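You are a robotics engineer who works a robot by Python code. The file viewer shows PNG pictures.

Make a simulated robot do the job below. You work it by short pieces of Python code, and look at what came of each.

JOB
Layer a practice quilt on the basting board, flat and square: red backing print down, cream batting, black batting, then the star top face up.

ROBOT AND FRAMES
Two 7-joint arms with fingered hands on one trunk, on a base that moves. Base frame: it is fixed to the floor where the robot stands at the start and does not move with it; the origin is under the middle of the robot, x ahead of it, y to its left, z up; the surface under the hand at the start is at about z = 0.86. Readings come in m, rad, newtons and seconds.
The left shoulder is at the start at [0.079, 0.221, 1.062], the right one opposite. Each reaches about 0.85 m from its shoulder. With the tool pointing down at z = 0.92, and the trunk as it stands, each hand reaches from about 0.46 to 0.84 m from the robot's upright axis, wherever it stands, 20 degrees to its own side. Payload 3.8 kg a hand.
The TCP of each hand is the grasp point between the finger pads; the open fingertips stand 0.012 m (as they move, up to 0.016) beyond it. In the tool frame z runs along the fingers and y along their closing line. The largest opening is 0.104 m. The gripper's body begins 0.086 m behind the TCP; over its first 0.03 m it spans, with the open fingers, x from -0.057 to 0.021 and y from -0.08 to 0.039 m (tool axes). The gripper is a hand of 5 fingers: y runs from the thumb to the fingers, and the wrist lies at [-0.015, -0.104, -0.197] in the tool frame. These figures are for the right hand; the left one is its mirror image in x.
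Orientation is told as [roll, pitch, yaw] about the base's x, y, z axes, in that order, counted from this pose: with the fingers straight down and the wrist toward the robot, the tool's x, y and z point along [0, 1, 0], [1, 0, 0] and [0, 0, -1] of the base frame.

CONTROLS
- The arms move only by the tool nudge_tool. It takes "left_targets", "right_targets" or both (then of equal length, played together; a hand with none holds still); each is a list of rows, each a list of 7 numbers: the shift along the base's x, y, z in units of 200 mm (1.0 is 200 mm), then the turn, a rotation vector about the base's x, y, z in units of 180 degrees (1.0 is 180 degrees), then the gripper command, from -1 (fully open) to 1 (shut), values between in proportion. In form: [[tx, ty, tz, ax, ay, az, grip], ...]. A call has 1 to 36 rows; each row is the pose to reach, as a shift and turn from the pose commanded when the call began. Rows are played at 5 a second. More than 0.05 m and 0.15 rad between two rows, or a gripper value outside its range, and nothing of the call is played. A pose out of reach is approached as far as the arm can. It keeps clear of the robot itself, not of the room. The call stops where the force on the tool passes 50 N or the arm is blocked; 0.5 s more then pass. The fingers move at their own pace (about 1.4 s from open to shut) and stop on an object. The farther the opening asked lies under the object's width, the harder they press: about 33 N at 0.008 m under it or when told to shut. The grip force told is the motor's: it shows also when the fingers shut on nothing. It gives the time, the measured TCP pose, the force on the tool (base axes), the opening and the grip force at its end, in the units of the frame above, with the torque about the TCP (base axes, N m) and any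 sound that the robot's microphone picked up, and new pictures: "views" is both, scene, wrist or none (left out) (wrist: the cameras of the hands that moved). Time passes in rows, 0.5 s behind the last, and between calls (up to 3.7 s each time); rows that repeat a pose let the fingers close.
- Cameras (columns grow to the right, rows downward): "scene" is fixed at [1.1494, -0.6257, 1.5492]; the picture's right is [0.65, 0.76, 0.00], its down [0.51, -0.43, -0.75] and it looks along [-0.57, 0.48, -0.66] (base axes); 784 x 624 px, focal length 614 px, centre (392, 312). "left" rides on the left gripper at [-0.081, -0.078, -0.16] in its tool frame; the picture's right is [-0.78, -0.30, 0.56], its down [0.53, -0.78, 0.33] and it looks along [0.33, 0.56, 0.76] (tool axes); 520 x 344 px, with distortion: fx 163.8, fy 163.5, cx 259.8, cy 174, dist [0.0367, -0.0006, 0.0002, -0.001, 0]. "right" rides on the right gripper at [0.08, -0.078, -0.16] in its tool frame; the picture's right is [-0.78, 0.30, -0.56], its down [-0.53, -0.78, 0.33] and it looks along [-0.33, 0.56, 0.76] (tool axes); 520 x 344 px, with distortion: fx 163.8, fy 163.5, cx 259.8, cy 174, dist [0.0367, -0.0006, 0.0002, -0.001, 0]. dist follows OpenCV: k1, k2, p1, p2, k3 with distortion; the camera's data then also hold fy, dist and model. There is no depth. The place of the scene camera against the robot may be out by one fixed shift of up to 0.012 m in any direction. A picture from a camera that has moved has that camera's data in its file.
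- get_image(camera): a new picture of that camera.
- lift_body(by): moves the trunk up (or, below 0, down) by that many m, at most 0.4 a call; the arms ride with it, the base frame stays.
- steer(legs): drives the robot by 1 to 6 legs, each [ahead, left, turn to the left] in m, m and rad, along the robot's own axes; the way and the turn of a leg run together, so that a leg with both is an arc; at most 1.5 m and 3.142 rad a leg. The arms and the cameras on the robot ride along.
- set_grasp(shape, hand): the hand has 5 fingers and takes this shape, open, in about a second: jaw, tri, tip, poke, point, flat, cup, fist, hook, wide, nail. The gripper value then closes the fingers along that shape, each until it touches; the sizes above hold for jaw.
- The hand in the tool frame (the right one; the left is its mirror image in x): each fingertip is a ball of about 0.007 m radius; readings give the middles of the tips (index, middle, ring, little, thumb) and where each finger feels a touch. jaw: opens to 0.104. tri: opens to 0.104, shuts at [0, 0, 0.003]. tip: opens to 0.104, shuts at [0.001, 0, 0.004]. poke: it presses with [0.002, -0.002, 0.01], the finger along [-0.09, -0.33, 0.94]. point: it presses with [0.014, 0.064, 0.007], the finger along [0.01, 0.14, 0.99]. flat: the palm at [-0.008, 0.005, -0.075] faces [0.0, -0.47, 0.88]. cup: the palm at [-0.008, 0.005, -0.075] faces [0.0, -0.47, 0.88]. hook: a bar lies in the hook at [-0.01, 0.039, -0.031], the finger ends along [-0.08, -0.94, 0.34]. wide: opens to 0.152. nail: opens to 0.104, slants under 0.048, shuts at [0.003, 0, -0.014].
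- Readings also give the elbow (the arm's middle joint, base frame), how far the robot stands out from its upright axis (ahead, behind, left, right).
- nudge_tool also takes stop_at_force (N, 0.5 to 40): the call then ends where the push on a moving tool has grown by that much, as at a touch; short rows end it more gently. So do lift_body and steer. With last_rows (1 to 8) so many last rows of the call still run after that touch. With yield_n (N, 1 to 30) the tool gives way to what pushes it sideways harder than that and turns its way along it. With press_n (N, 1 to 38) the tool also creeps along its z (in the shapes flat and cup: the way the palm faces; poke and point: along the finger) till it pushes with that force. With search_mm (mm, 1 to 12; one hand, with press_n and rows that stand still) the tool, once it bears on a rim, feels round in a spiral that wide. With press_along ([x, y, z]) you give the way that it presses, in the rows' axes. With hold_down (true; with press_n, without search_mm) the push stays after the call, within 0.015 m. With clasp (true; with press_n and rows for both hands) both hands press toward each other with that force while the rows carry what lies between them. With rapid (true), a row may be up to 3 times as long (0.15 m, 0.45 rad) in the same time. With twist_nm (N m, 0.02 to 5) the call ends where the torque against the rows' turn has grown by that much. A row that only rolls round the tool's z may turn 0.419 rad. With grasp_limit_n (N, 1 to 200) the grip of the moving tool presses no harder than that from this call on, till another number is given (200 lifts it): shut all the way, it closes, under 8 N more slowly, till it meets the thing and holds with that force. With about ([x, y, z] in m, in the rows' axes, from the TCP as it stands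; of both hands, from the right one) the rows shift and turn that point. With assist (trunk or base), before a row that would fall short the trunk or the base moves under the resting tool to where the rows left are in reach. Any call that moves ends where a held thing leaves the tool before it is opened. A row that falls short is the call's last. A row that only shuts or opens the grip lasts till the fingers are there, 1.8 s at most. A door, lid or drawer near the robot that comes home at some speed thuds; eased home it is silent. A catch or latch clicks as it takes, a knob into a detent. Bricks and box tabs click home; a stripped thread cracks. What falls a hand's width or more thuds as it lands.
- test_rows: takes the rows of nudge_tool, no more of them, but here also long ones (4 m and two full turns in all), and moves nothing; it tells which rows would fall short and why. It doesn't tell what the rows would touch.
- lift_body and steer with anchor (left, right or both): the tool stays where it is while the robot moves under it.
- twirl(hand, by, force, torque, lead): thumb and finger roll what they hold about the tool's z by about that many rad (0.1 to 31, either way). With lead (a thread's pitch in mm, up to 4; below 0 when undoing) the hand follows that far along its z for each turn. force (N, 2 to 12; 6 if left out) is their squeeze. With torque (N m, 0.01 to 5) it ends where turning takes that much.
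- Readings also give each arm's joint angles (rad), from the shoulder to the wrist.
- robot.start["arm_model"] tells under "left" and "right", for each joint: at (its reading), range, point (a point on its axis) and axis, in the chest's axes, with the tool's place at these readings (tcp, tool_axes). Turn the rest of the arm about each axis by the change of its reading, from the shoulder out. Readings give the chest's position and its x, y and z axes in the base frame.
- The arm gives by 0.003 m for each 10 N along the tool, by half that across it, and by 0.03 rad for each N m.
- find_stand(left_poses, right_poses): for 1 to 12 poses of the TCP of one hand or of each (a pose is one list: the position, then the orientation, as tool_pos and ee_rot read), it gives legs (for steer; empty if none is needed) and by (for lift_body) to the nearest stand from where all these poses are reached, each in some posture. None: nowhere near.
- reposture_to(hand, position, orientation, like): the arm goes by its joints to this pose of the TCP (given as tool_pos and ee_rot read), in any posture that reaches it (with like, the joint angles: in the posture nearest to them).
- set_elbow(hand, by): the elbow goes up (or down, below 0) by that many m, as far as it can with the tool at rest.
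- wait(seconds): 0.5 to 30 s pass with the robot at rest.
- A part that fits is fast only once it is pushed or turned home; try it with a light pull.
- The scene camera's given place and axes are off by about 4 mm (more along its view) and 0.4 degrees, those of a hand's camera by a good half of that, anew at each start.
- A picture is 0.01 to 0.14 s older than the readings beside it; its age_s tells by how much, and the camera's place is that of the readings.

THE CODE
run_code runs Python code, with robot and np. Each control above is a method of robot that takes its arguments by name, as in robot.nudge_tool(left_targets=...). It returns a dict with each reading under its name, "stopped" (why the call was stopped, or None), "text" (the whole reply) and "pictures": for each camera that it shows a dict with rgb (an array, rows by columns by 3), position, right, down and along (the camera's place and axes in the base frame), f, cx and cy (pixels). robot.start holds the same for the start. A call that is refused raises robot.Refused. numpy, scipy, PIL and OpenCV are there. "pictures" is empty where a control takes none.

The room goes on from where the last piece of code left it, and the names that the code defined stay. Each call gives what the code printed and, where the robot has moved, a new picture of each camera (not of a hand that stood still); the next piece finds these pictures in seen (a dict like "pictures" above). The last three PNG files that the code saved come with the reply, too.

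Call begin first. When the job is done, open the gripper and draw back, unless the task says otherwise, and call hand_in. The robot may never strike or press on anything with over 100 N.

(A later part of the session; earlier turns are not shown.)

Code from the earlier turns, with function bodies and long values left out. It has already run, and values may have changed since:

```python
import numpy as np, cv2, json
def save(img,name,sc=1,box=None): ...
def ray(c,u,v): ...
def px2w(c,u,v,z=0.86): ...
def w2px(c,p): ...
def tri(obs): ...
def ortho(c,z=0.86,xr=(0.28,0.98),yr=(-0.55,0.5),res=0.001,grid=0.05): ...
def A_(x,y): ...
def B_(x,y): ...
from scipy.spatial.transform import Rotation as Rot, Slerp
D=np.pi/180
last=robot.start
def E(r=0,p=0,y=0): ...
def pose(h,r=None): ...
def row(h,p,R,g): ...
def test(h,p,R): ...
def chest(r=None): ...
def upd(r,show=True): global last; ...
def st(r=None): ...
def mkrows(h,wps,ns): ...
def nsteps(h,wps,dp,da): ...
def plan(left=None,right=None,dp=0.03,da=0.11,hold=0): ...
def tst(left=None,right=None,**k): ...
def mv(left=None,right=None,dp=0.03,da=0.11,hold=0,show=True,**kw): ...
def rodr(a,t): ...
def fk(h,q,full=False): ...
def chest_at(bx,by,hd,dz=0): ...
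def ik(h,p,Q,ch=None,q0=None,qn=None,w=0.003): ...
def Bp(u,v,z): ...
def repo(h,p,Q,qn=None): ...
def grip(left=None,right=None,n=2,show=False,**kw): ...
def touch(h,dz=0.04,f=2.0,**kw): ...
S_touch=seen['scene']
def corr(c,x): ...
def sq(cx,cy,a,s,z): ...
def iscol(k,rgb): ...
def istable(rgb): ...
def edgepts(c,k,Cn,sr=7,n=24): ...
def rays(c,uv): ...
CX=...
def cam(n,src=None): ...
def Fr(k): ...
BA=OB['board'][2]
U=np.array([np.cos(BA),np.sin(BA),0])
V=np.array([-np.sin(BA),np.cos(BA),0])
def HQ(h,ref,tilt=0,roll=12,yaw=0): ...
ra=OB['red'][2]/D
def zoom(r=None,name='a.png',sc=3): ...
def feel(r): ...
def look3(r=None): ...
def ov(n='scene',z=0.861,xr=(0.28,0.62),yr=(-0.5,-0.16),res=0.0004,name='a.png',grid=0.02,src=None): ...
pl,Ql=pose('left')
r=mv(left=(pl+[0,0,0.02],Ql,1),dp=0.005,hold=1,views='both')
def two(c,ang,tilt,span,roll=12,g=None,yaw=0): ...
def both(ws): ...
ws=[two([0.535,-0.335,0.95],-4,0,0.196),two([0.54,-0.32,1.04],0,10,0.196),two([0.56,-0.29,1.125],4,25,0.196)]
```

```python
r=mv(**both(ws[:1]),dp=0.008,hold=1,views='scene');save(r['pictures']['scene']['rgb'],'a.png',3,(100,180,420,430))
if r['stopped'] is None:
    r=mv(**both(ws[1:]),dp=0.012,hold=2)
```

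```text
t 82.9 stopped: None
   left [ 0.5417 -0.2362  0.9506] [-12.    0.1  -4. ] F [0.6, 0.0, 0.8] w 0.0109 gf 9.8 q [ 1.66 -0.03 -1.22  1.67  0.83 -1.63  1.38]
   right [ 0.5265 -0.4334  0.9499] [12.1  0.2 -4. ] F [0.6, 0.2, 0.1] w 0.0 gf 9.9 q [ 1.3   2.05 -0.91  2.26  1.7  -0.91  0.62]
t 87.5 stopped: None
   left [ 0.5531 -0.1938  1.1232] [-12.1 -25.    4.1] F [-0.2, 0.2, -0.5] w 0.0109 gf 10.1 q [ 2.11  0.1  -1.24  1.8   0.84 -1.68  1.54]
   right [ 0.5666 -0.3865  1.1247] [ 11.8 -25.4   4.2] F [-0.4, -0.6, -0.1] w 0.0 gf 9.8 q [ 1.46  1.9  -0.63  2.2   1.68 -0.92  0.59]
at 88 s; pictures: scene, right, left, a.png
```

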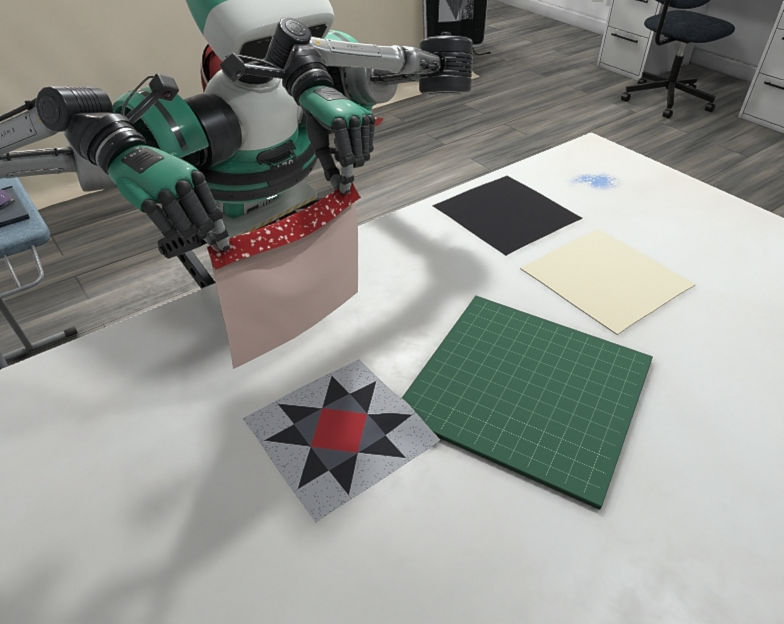

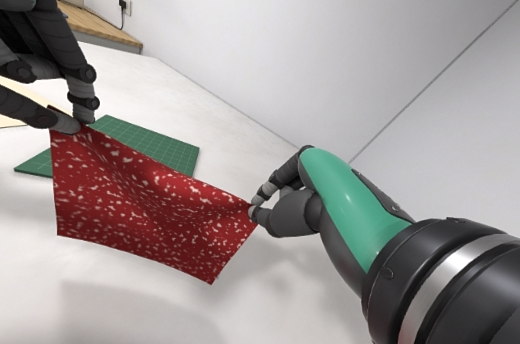

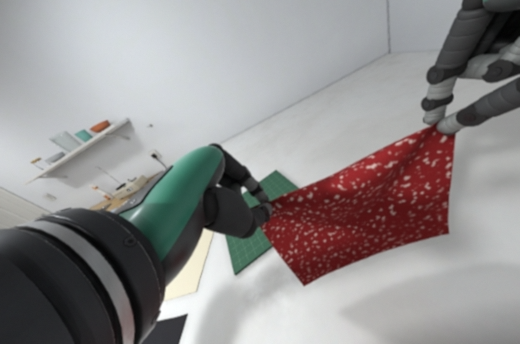

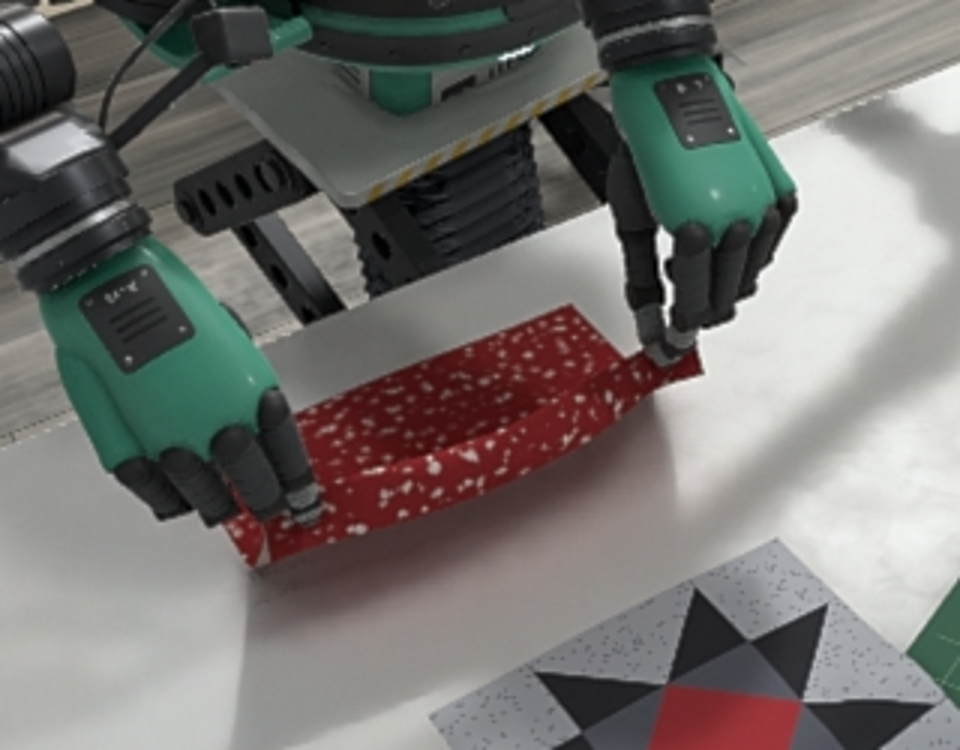

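```python
cs,cr,cl=cam('scene'),cam('right'),cam('left')
print(tri([(cs,233,368),(cr,211,284),(cl,448,234)]))
print(tri([(cs,358,291),(cr,57,235),(cl,304,286)]))
save(seen['scene']['rgb'],'a.png',4,(170,160,400,390))
ba=BA/D
for u0,z0,tl in [(0.12,1.10,50),(0.11,1.10,45),(0.10,1.10,40),(0.12,1.09,60)]:
    w=two(Bp(u0,0,z0),ba,tl,0.198)
    print(u0,z0,tl,[ (np.round(x[0],2),round(x[1],4),round(x[2],3)) for x in (ik('left',*w[0][:2]),ik('right',*w[1][:2]))])
    print(tst(**both([two(Bp(-0.1,-0.05,1.125),15,30,0.198),w]),dp=0.03))
```

```text
(array([ 0.5634, -0.4059,  0.918 ]), [np.float64(0.0006242766176804648), np.float64(0.0012715608449951766), np.float64(0.001452532716140756)])
(array([ 0.5424, -0.1685,  0.919 ]), [np.float64(0.0014607960941360105), np.float64(0.0013650359646963396), np.float64(0.00027278137987232656)])
0.12 1.1 50 [(array([ 1.73,  0.1 , -1.04,  0.82, -0.02, -0.76,  1.2 ]), np.float64(0.0), np.float64(0.0)), (array([ 1.87,  0.1 , -0.85,  0.19,  1.87, -0.37, -0.86]), np.float64(0.0124), np.float64(0.036))]
right hand would fall short: row 17 (row 17: the arm is stretched; short by 0.02 m and 0.035 rad; the last pose is in reach with the trunk moved by -0.1 m; with assist the robot looks for a place from which the rows are in reach)
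0.11 1.1 45 [(array([ 1.76,  0.11, -1.04,  0.84,  0.12, -0.84,  1.11]), np.float64(0.0), np.float64(0.0)), (array([ 1.9 ,  0.1 , -0.87,  0.19,  1.69, -0.45, -0.65]), np.float64(0.0098), np.float64(0.032))]
right hand would fall short: row 17 (row 17: the arm is stretched; short by 0.017 m and 0.017 rad; the last pose is in reach with the trunk moved by -0.1 m; with assist the robot looks for a place from which the rows are in reach)
0.1 1.1 40 [(array([ 1.79,  0.11, -1.03,  0.84,  0.23, -0.91,  1.04]), np.float64(0.0), np.float64(0.0)), (array([ 1.93,  0.1 , -0.88,  0.19,  1.56, -0.54, -0.5 ]), np.float64(0.0087), np.float64(0.031))]
right hand would fall short: row 17 (row 17: the arm is stretched; short by 0.016 m and 0.017 rad; no clear posture reaches the last pose from here; it does with the base 0.1 m ahead and 0.0 to the left; with assist the robot looks for a place from which the rows are in reach)
0.12 1.09 60 [(array([ 1.65,  0.15, -1.09,  0.9 , -0.34, -0.71,  1.45]), np.float64(0.0), np.float64(0.0)), (array([ 1.82,  0.12, -1.11,  0.19, -0.3 ,  0.32,  1.56]), np.float64(0.0068), np.float64(0.018))]
right hand would fall short: row 17 (row 17: the arm is stretched; short by 0.009 m and 0.017 rad; the last pose is in reach with the trunk moved by -0.05 m; with assist the robot looks for a place from which the rows are in reach)
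at 93 s; pictures: scene, a.png
```

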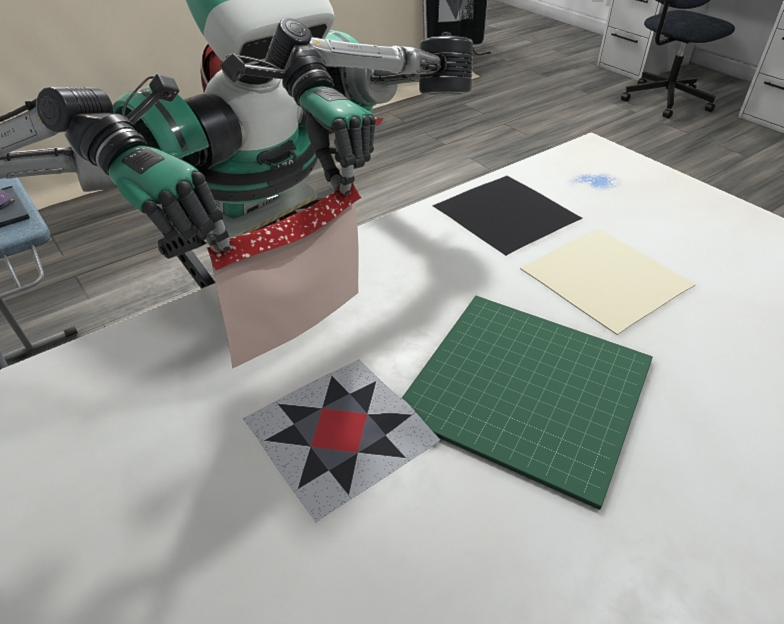

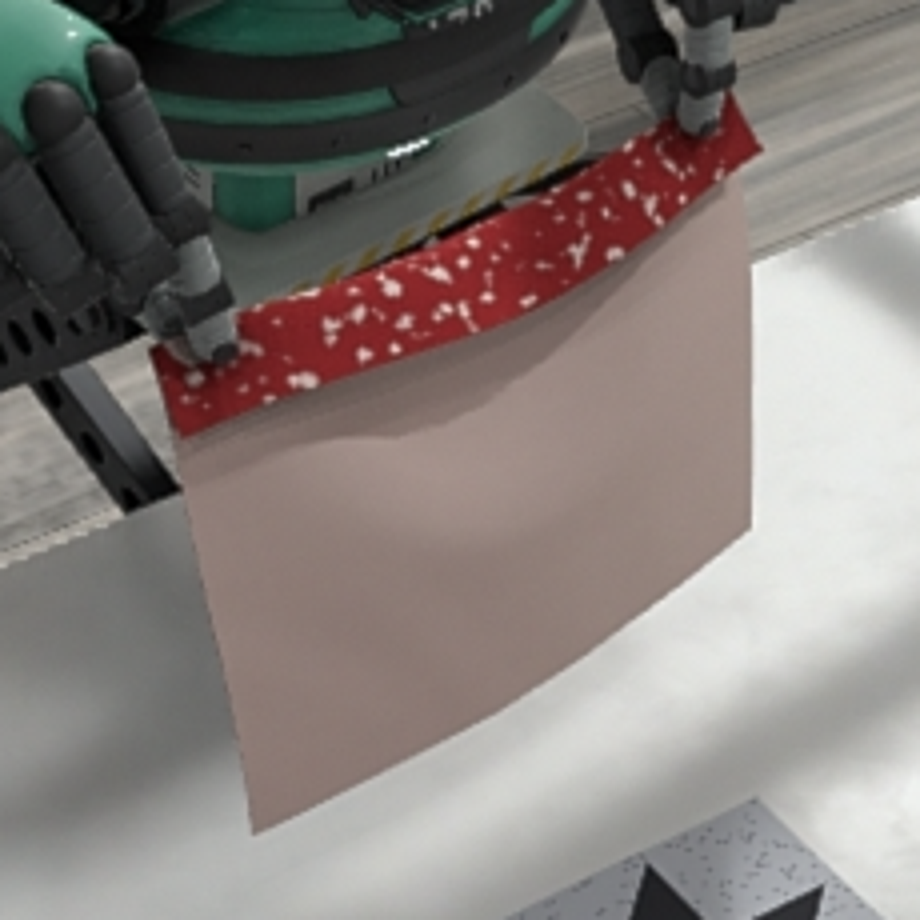

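```python
save(S_touch['rgb'],'a.png',4,(140,150,360,310))
cs=corr(S_touch,CX['scene'])
for z in (0.74,0.78,0.82,0.86):
    o=[]
    for uv in ((219,248),(318,193)):
        p=px2w(cs,*uv,z)-[0.0526,-0.0995,0];o.append(Rot.from_euler('z',-0.129).apply(p))
    print(z,o)
for st_ in [(0.053,-0.0995,12.5),(0.06,-0.0995,12.5)]:
  for u0,z0,tl in [(0.12,1.085,55),(0.13,1.085,60),(0.12,1.085,45)]:
    w=two(Bp(u0,0,z0),ba,tl,0.198);ch=chest_at(*st_)
    print(st_,u0,z0,tl,[ (np.round(x[0],2),round(x[1],4),round(x[2],3)) for x in (ik('left',*w[0][:2],ch),ik('right',*w[1][:2],ch))])
```

```text
0.74 [array([-0.0202, -0.0831,  0.74  ]), array([-0.0346,  0.2324,  0.74  ])]
0.78 [array([ 0.0318, -0.1116,  0.78  ]), array([0.0181, 0.1883, 0.78  ])]
0.82 [array([ 0.0838, -0.1402,  0.82  ]), array([0.0708, 0.1442, 0.82  ])]
0.86 [array([ 0.1357, -0.1687,  0.86  ]), array([0.1234, 0.1001, 0.86  ])]
(0.053, -0.0995, 12.5) 0.12 1.085 55 [(array([ 1.72, -0.06, -1.08,  0.65, -0.23, -0.63,  1.38]), np.float64(0.0001), np.float64(0.0)), (array([ 1.7 ,  0.35, -0.83,  0.54,  1.82, -0.3 , -0.76]), np.float64(0.0), np.float64(0.0))]
(0.053, -0.0995, 12.5) 0.13 1.085 60 [(array([ 1.72, -0.1 , -1.09,  0.55, -0.45, -0.56,  1.57]), np.float64(0.0001), np.float64(0.0)), (array([ 1.78,  0.3 , -1.16,  0.36, -0.28,  0.28,  1.61]), np.float64(0.0001), np.float64(0.001))]
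(0.053, -0.0995, 12.5) 0.12 1.085 45 [(array([ 1.82, -0.14, -1.04,  0.48,  0.1 , -0.65,  1.11]), np.float64(0.0001), np.float64(0.0)), (array([ 1.87,  0.21, -0.86,  0.21,  1.72, -0.48, -0.69]), np.float64(0.0011), np.float64(0.004))]
(0.06, -0.0995, 12.5) 0.12 1.085 55 [(array([ 1.7 , -0.02, -1.08,  0.74, -0.22, -0.68,  1.37]), np.float64(0.0), np.float64(0.0)), (array([ 1.66,  0.4 , -0.85,  0.65,  1.68, -0.29, -0.59]), np.float64(0.0), np.float64(0.0))]
(0.06, -0.0995, 12.5) 0.13 1.085 60 [(array([ 1.69, -0.05, -1.1 ,  0.66, -0.42, -0.61,  1.54]), np.float64(0.0001), np.float64(0.0)), (array([ 1.66,  0.33, -0.78,  0.53,  2.12, -0.26, -1.12]), np.float64(0.0001), np.float64(0.0))]
(0.06, -0.0995, 12.5) 0.12 1.085 45 [(array([ 1.79, -0.09, -1.05,  0.6 ,  0.09, -0.71,  1.12]), np.float64(0.0001), np.float64(0.0)), (array([ 1.79,  0.32, -0.87,  0.46,  1.53, -0.47, -0.44]), np.float64(0.0001), np.float64(0.0))]
at 93 s; pictures: a.png
```

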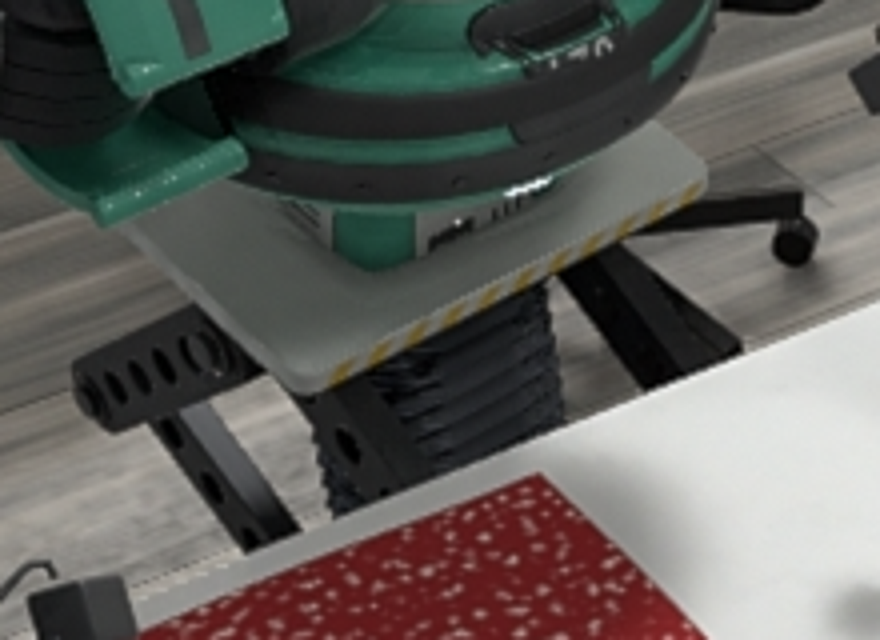

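```python
r=upd(robot.steer(legs=[[0.012,0.0,0.088]]));print(r['robot x, y, heading'])
ws=[two(Bp(-0.08,-0.03,1.125),18,35,0.198),two(Bp(0.125,0,1.10),ba,55,0.198)]
t=tst(**both(ws),dp=0.015);print(t)
if t.startswith('every'):
    r=mv(**both(ws),dp=0.015,hold=3)
```

```text
t 96.0 stopped: None
   left [ 0.5714 -0.1459  1.1228] [-12.  -24.7   9.2] F [1.1, -0.2, -0.2] w 0.0109 gf 9.5 q [ 2.11  0.1  -1.25  1.8   0.84 -1.68  1.54]
   right [ 0.6019 -0.3397  1.1242] [ 11.8 -25.3   9.2] F [-0.6, 0.8, 0.5] w 0.0 gf 10.4 q [ 1.46  1.9  -0.63  2.21  1.67 -0.92  0.59]
[0.0631, -0.1041, 0.219]
every row is in reach
t 103.9 stopped: None
   left [0.9078 0.065  1.101 ] [-12.3 -55.1  20.5] F [0.2, -0.2, -0.2] w 0.0109 gf 10.1 q [ 1.9   0.01 -1.52  0.72  0.06 -0.68  1.6 ]
   right [ 0.9757 -0.1187  1.0998] [ 12.1 -54.9  19.9] F [-0.2, 0.5, 0.1] w 0.0 gf 9.5 q [ 1.65  0.35 -0.69  0.64  1.47 -0.35 -0.53]
at 104 s; pictures: scene, right, left
```

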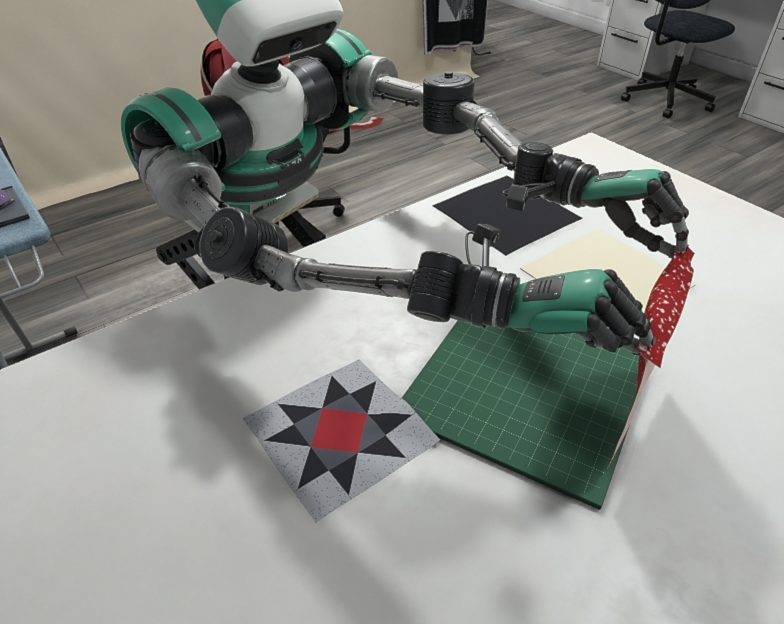

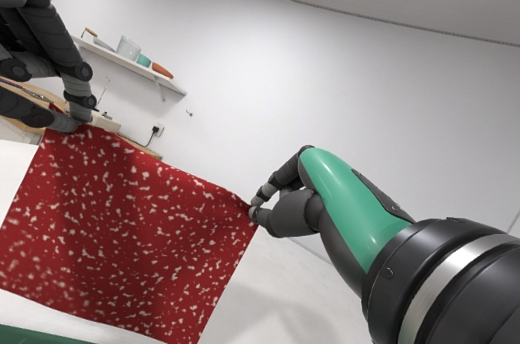

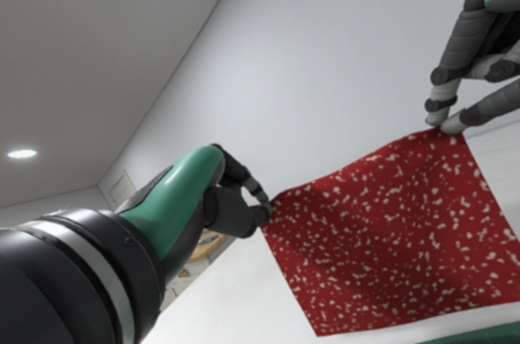

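```python
def toB(p): q=np.array(p)-Bp(0,0,0);return np.array([q@U,q@V,q[2]])
cs,cr,cl=cam('scene'),cam('right'),cam('left')
for z in (0.89,0.895,0.90):
    print(z,toB(px2w(cs,612,462,z)),toB(px2w(cl,317,337,z)),'mid',toB(px2w(cl,430,318,z)),toB(px2w(cr,80,318,z)))
print(toB(pose('left')[0]),toB(pose('right')[0]))
save(seen['scene']['rgb'],'a.png',3.5,(520,220,760,520))
```

```text
0.89 [ 0.1445 -0.0957  0.89  ] [0.1637 0.1258 0.89  ] mid [ 0.1497 -0.013   0.89  ] [0.1481 0.0177 0.89  ]
0.895 [ 0.1443 -0.0998  0.895 ] [0.159  0.1243 0.895 ] mid [ 0.1453 -0.0117  0.895 ] [0.1438 0.0163 0.895 ]
0.9 [ 0.1442 -0.1039  0.9   ] [0.1543 0.1228 0.9   ] mid [ 0.1409 -0.0103  0.9   ] [0.1395 0.0149 0.9   ]
[0.1245 0.0965 1.101 ] [ 0.1242 -0.0994  1.0998]
at 104 s; pictures: a.png
```

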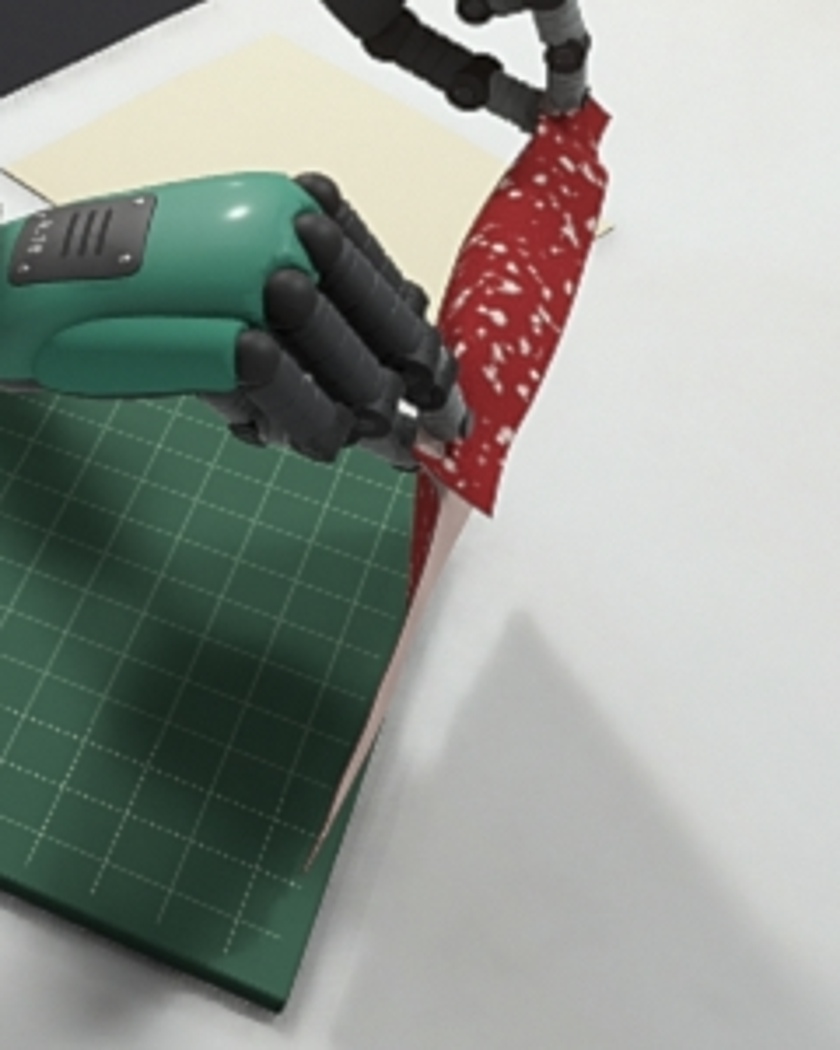

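```python
ws=[two(Bp(0.118,-0.001,1.085),ba,55,0.198),two(Bp(0.10,-0.001,1.066),ba,55,0.198),two(Bp(0.07,-0.001,1.045),ba,52,0.198),two(Bp(0.025,-0.001,1.005),ba,47,0.198)]
t=tst(**both(ws),dp=0.008);print(t)
if t.startswith('every'):
    r=mv(**both(ws),dp=0.008,hold=2)
```

```text
every row is in reach
t 109.3 stopped: None
   left [0.8124 0.0332 1.0052] [-11.5 -46.9  19.8] F [-0.3, 0.3, 0.4] w 0.0109 gf 9.6 q [ 1.78  0.28 -1.56  1.38  0.08 -1.07  1.65]
   right [ 0.8821 -0.1521  1.0059] [ 11.7 -47.   20.7] F [0.6, 0.2, 0.2] w 0.0 gf 10.2 q [ 1.24  0.72 -0.66  1.38  0.91 -0.46  0.25]
at 110 s; pictures: scene, right, left
```

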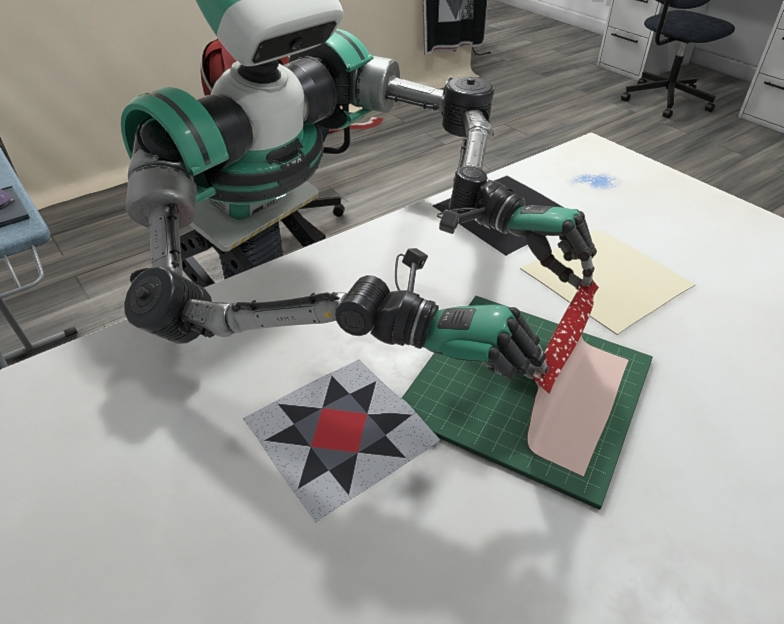

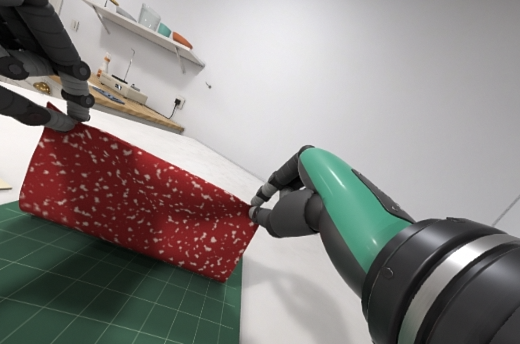

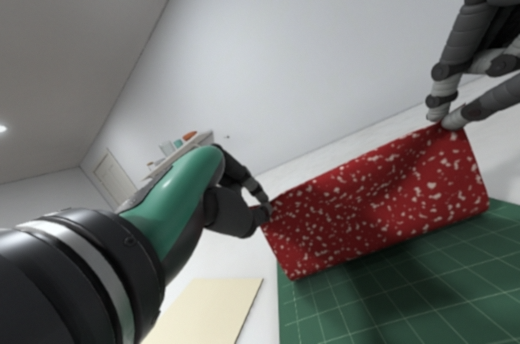

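```python
def orthoB(c,z=0.869,R=0.17,res=0.0004,marks=(0.12,),org=None):
    us=np.arange(R,-R,-res);Vv,Uu=np.meshgrid(us,us)
    Pw=Bp(0,0,z)+Uu[...,None]*U+Vv[...,None]*V
    uv=np.nan_to_num(w2px(c,Pw),nan=-100).astype(np.float32)
    im=cv2.remap(np.ascontiguousarray(c['rgb']),uv[...,0],uv[...,1],cv2.INTER_CUBIC)
    o=im.copy()
    for m in marks:
        a,b=int(round((R-m)/res)),int(round((R+m)/res));cv2.rectangle(o,(a,a),(b,b),(0,100,255),1)
    im=cv2.addWeighted(im,0.5,o,0.5,0)
    for t in np.arange(-0.16,0.161,0.02):
        a=int(round((R-t)/res));cv2.line(im,(0,a),(8,a),(255,0,0),1);cv2.line(im,(a,0),(a,8),(255,0,0),1)
        cv2.putText(im,'%d'%round(t*1000),(10,a+4),0,0.35,(255,0,0),1);cv2.putText(im,'%d'%round(t*1000),(a-10,20),0,0.35,(255,0,0),1)
    return im
save(orthoB(cam('scene')),'a.png');print(last['left_elbow'],last['right_elbow'])
```

```text
[0.3671, 0.248, 1.06] [0.4327, -0.4284, 0.9585]
at 110 s; pictures: a.png
```

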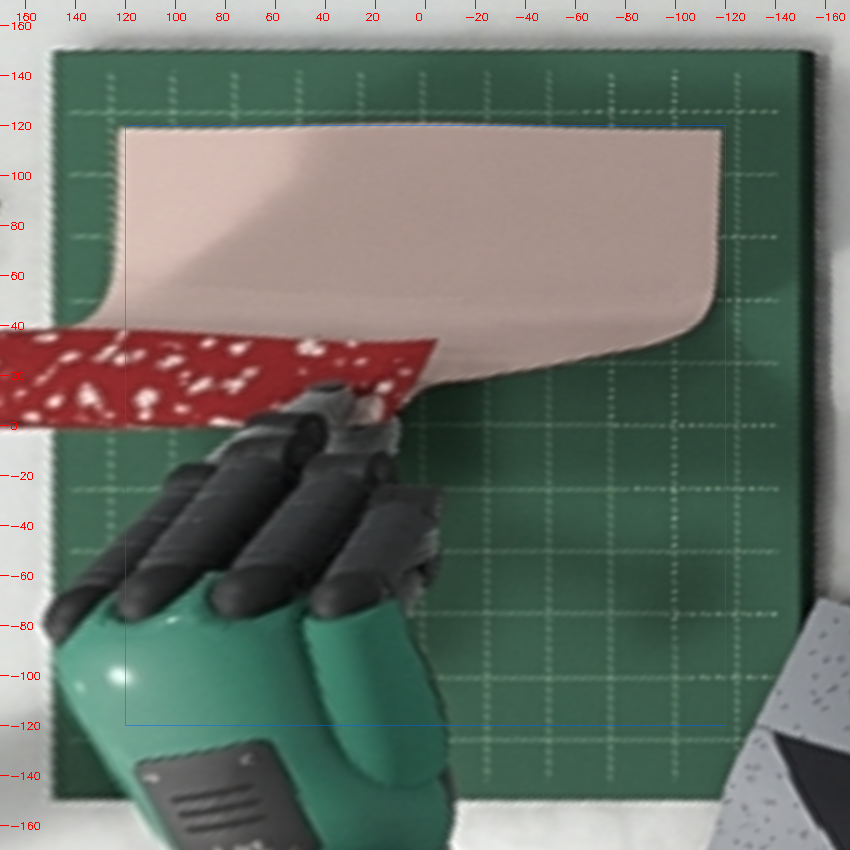

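```python
r=upd(robot.set_elbow(hand='right',by=0.07));print(last['right_elbow'])
ws=[two(Bp(-0.018,0.0,0.962),ba,44,0.198),two(Bp(-0.058,0.0,0.922),ba,40,0.198)]
t=tst(**both(ws),dp=0.008);print(t)
if t.startswith('every'):
    r=mv(**both(ws),dp=0.008,hold=2,views='both');print(last['left_elbow'],last['right_elbow'])
    save(orthoB(cam('scene',r['pictures'])),'a.png')
```

```text
t 111.3 stopped: None
   left [0.8123 0.0331 1.0057] [-11.4 -47.1  19.8] F [-0.3, 0.3, 0.1] w 0.0109 gf 10.1 q [ 1.79  0.28 -1.55  1.38  0.08 -1.07  1.65]
   right [ 0.8824 -0.1512  1.0054] [ 11.7 -47.   20.7] F [0.6, -0.1, 0.0] w 0.0 gf 9.9 q [ 1.59  0.89 -1.25  1.38  0.77 -0.25  0.77]
[0.4341, -0.4564, 1.0253]
every row is in reach
t 115.6 stopped: None
   left [0.7366 0.0039 0.9214] [-12.1 -39.9  20.6] F [-0.2, 0.7, 0.4] w 0.0109 gf 10.3 q [ 1.68  0.35 -1.6   1.66  0.07 -1.29  1.74]
   right [ 0.8047 -0.1839  0.9228] [ 12.2 -40.3  20.4] F [-0.1, 0.1, 0.4] w 0.0 gf 10.1 q [ 1.28  1.12 -1.09  1.73  0.56 -0.33  0.97]
[0.3546, 0.2672, 1.0244] [0.3771, -0.5134, 0.9972]
at 116 s; pictures: scene, right, left, a.png
```

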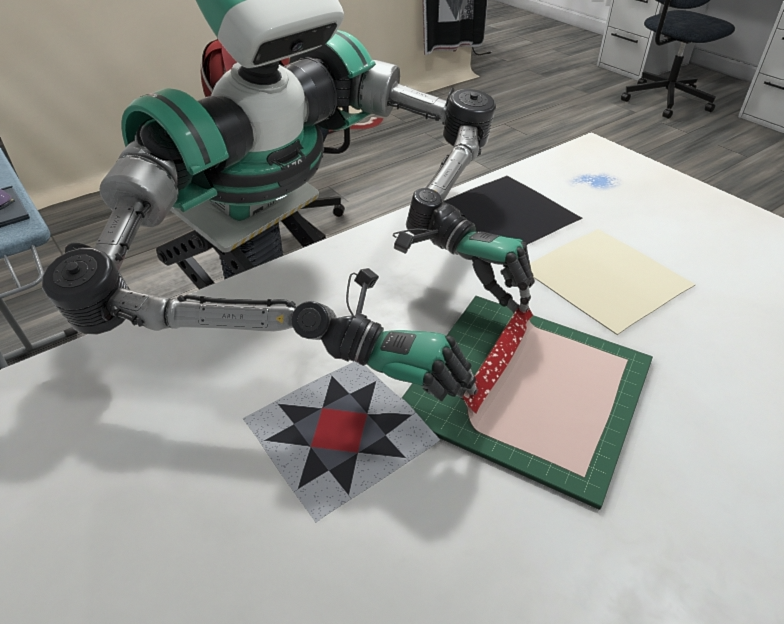

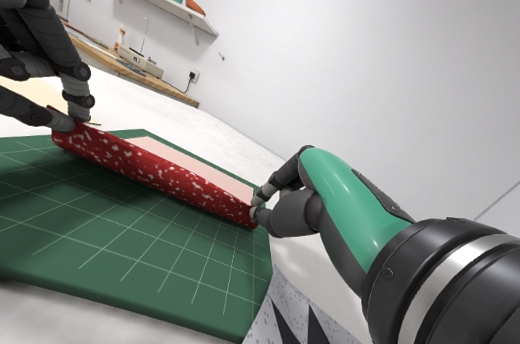

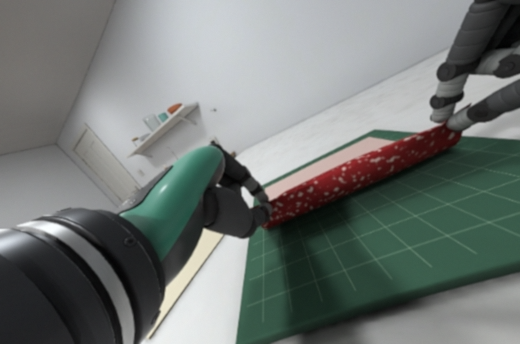

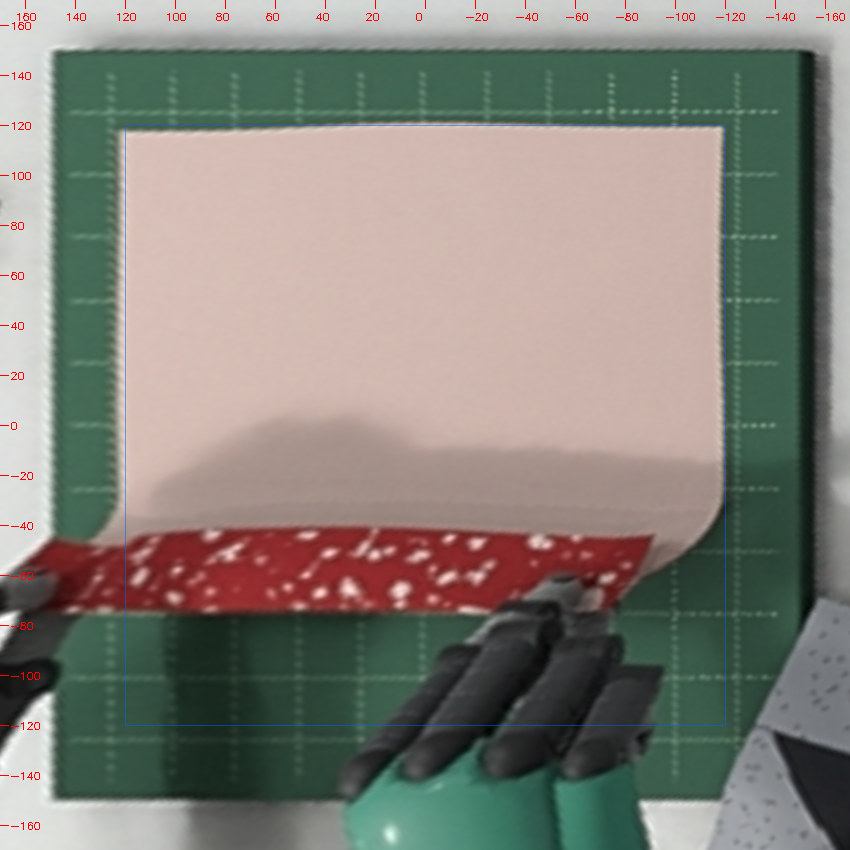

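```python
ws=[two(Bp(-0.074,0.0,0.905),ba,40,0.198),two(Bp(-0.083,0.0,0.894),ba,38,0.198)]
r=mv(**both(ws),dp=0.005,hold=2,views='both');print(last['left_elbow'],last['right_elbow'])
save(orthoB(cam('scene',r['pictures'])),'a.png');save(r['pictures']['scene']['rgb'],'b.png',4,(400,280,660,500))
```

```text
t 122.2 stopped: None
   left [ 0.7123 -0.0045  0.8929] [-12.3 -37.9  20.6] F [-0.6, -0.4, 0.4] w 0.0105 gf 10.3 q [ 1.64  0.36 -1.63  1.73  0.06 -1.34  1.78]
   right [ 0.7809 -0.19    0.8942] [ 12.1 -37.9  20.3] F [-0.1, 0.9, -0.6] w 0.0 gf 10.3 q [ 1.18  1.17 -1.05  1.8   0.5  -0.35  1.03]
[0.3532, 0.2664, 1.0133] [0.3633, -0.5235, 0.9934]
at 123 s; pictures: scene, right, left, a.png, b.png
```

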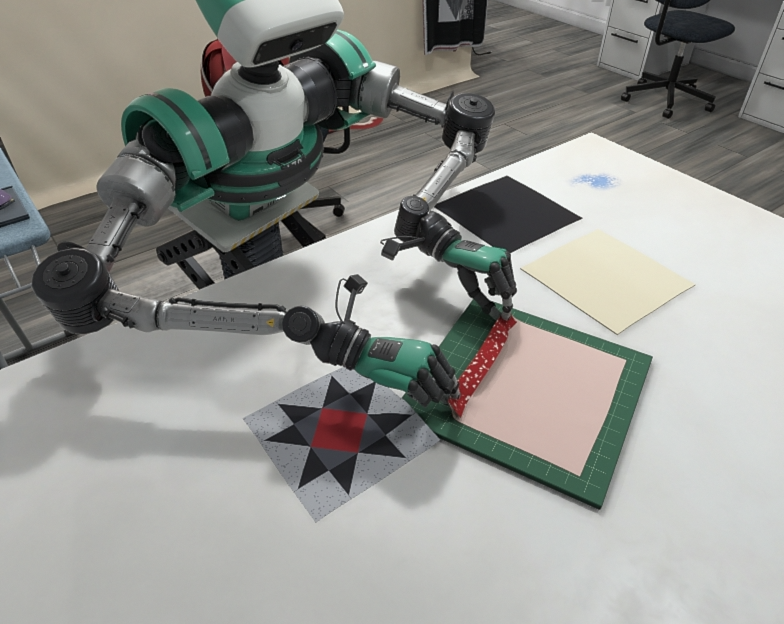

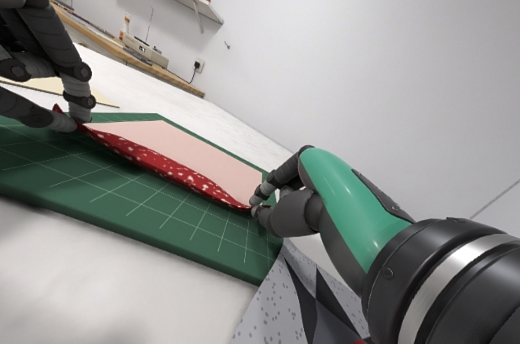

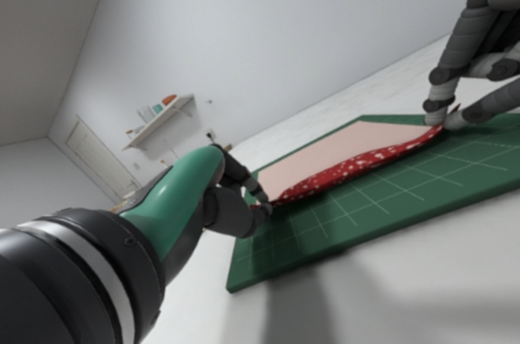

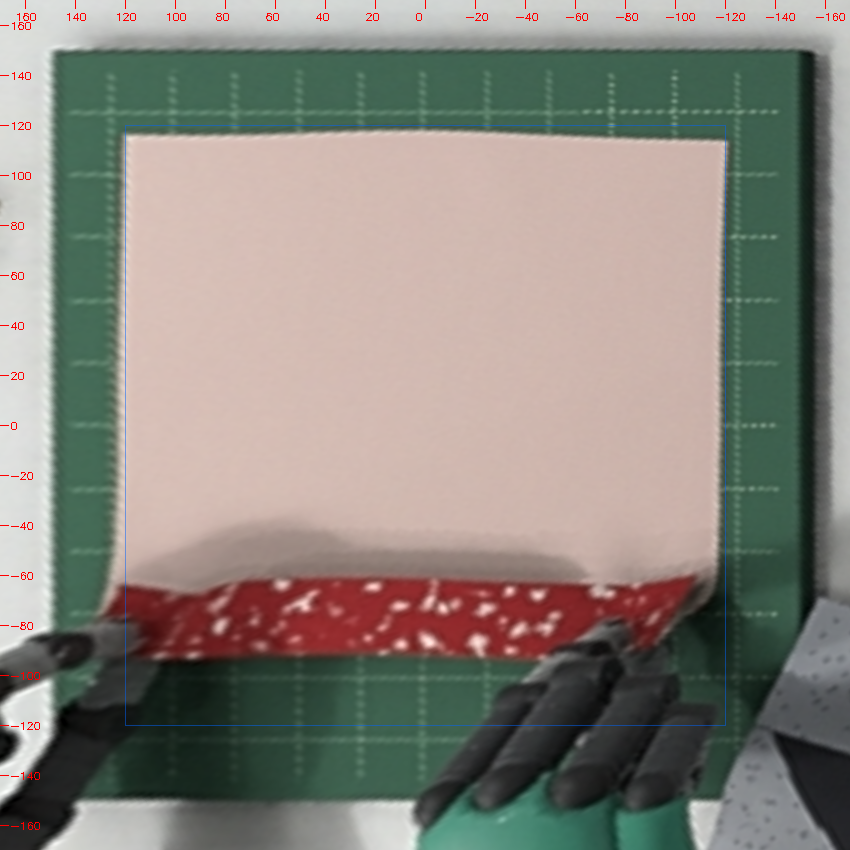

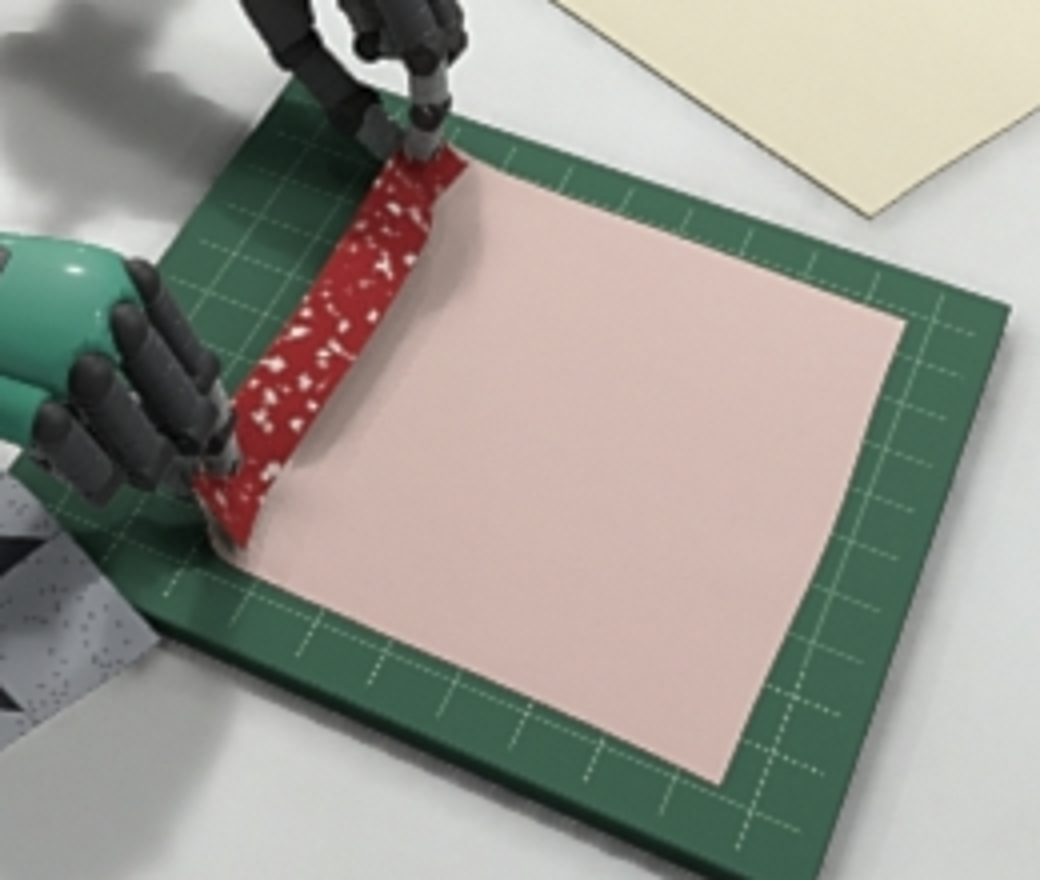

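```python
ws=[two(Bp(-0.083,0.0,0.897),ba,38,0.198,g=0.5)]
r=mv(**both(ws),dp=0.005,hold=5,views='both');feel(r)
save(r['pictures']['scene']['rgb'],'b.png',4,(400,280,660,500))
```

```text
t 126.6 stopped: None
   left [ 0.7112 -0.0058  0.8974] [-11.5 -38.1  20.1] F [-0.3, -0.8, 0.2] w 0.0255 gf 0.1 q [ 1.65  0.35 -1.62  1.73  0.06 -1.35  1.76]
   right [ 0.7823 -0.1899  0.8966] [ 12.1 -37.9  20.3] F [-0.3, -0.5, -0.5] w 0.0223 gf 0.1 q [ 1.19  1.17 -1.06  1.8   0.52 -0.35  1.02]
   left idx [-0.0004, 0.02, 0.0047] th [-0.0005, -0.021, 0.0033] touch None mean [0.03, 0.07, 0.02]
   right idx [0.0011, 0.0103, 0.0023] th [0.0018, -0.0099, 0.0013] touch None mean [0.08, -0.02, -0.11]
at 127 s; pictures: scene, right, left, b.png
```

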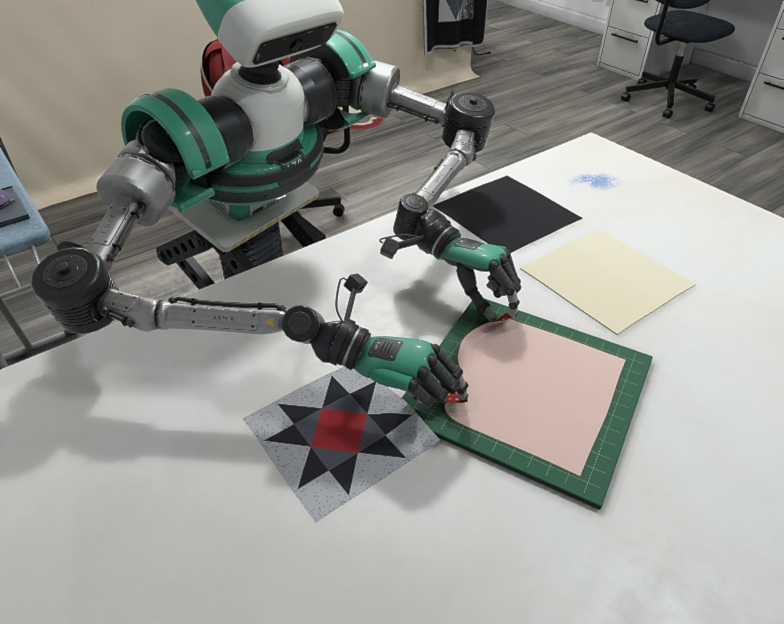

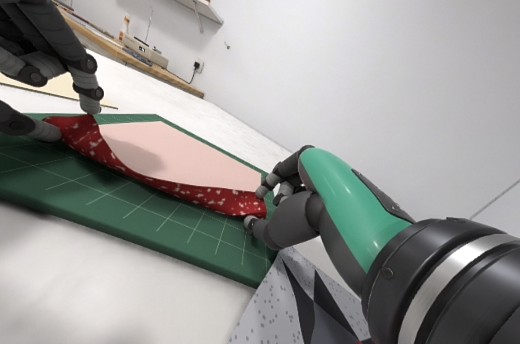

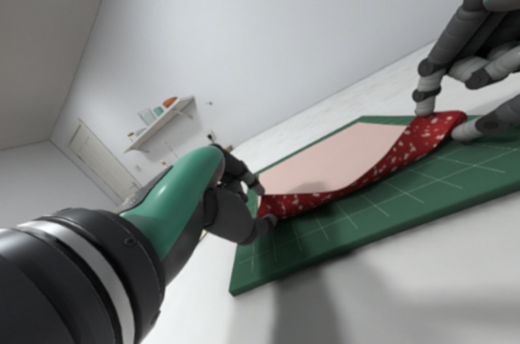

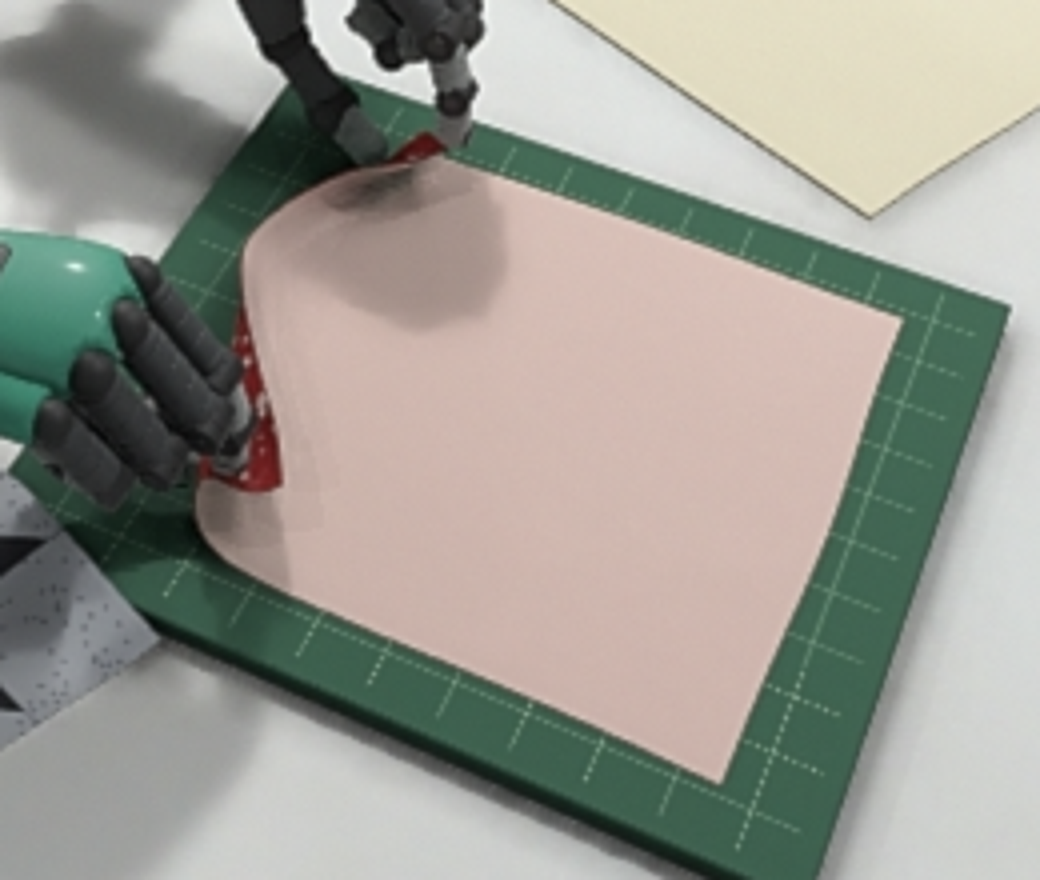

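```python
ws=[two(Bp(-0.10,0.0,0.905),ba,38,0.198,g=0.4),two(Bp(-0.16,0.0,0.925),ba,35,0.2,g=0.4),two(Bp(-0.22,0.0,0.98),ba,15,0.22,g=0.4)]
r=mv(**both(ws[:2]),dp=0.006,hold=1,views='scene');save(r['pictures']['scene']['rgb'],'b.png',4,(400,280,660,500))
r=mv(**both(ws[2:]),dp=0.02,hold=1,views='both')
save(orthoB(cam('scene',r['pictures'])),'a.png')
```

```text
t 130.5 stopped: None
   left [ 0.6421 -0.0304  0.9254] [-12.1 -35.3  20.5] F [-0.6, -0.4, 0.0] w 0.0311 gf 0.1 q [ 1.67  0.37 -1.57  1.98  0.15 -1.57  1.75]
   right [ 0.7077 -0.22    0.9252] [ 11.6 -35.3  20.6] F [0.2, -0.4, 0.2] w 0.0305 gf 0.0 q [ 1.14  1.45 -1.    2.11  0.56 -0.4   1.12]
t 132.0 stopped: None
   left [ 0.5787 -0.0417  0.9816] [-12.2 -14.9  20.6] F [0.2, -0.1, 0.1] w 0.0311 gf 0.0 q [ 1.72  0.36 -1.27  2.04  0.66 -1.76  1.63]
   right [ 0.6574 -0.2478  0.9799] [ 12.1 -14.5  20.6] F [0.6, -0.5, -0.2] w 0.0304 gf 0.1 q [ 1.38  1.48 -0.89  2.1   1.4  -0.91  0.59]
at 132 s; pictures: scene, right, left, b.png, a.png
```

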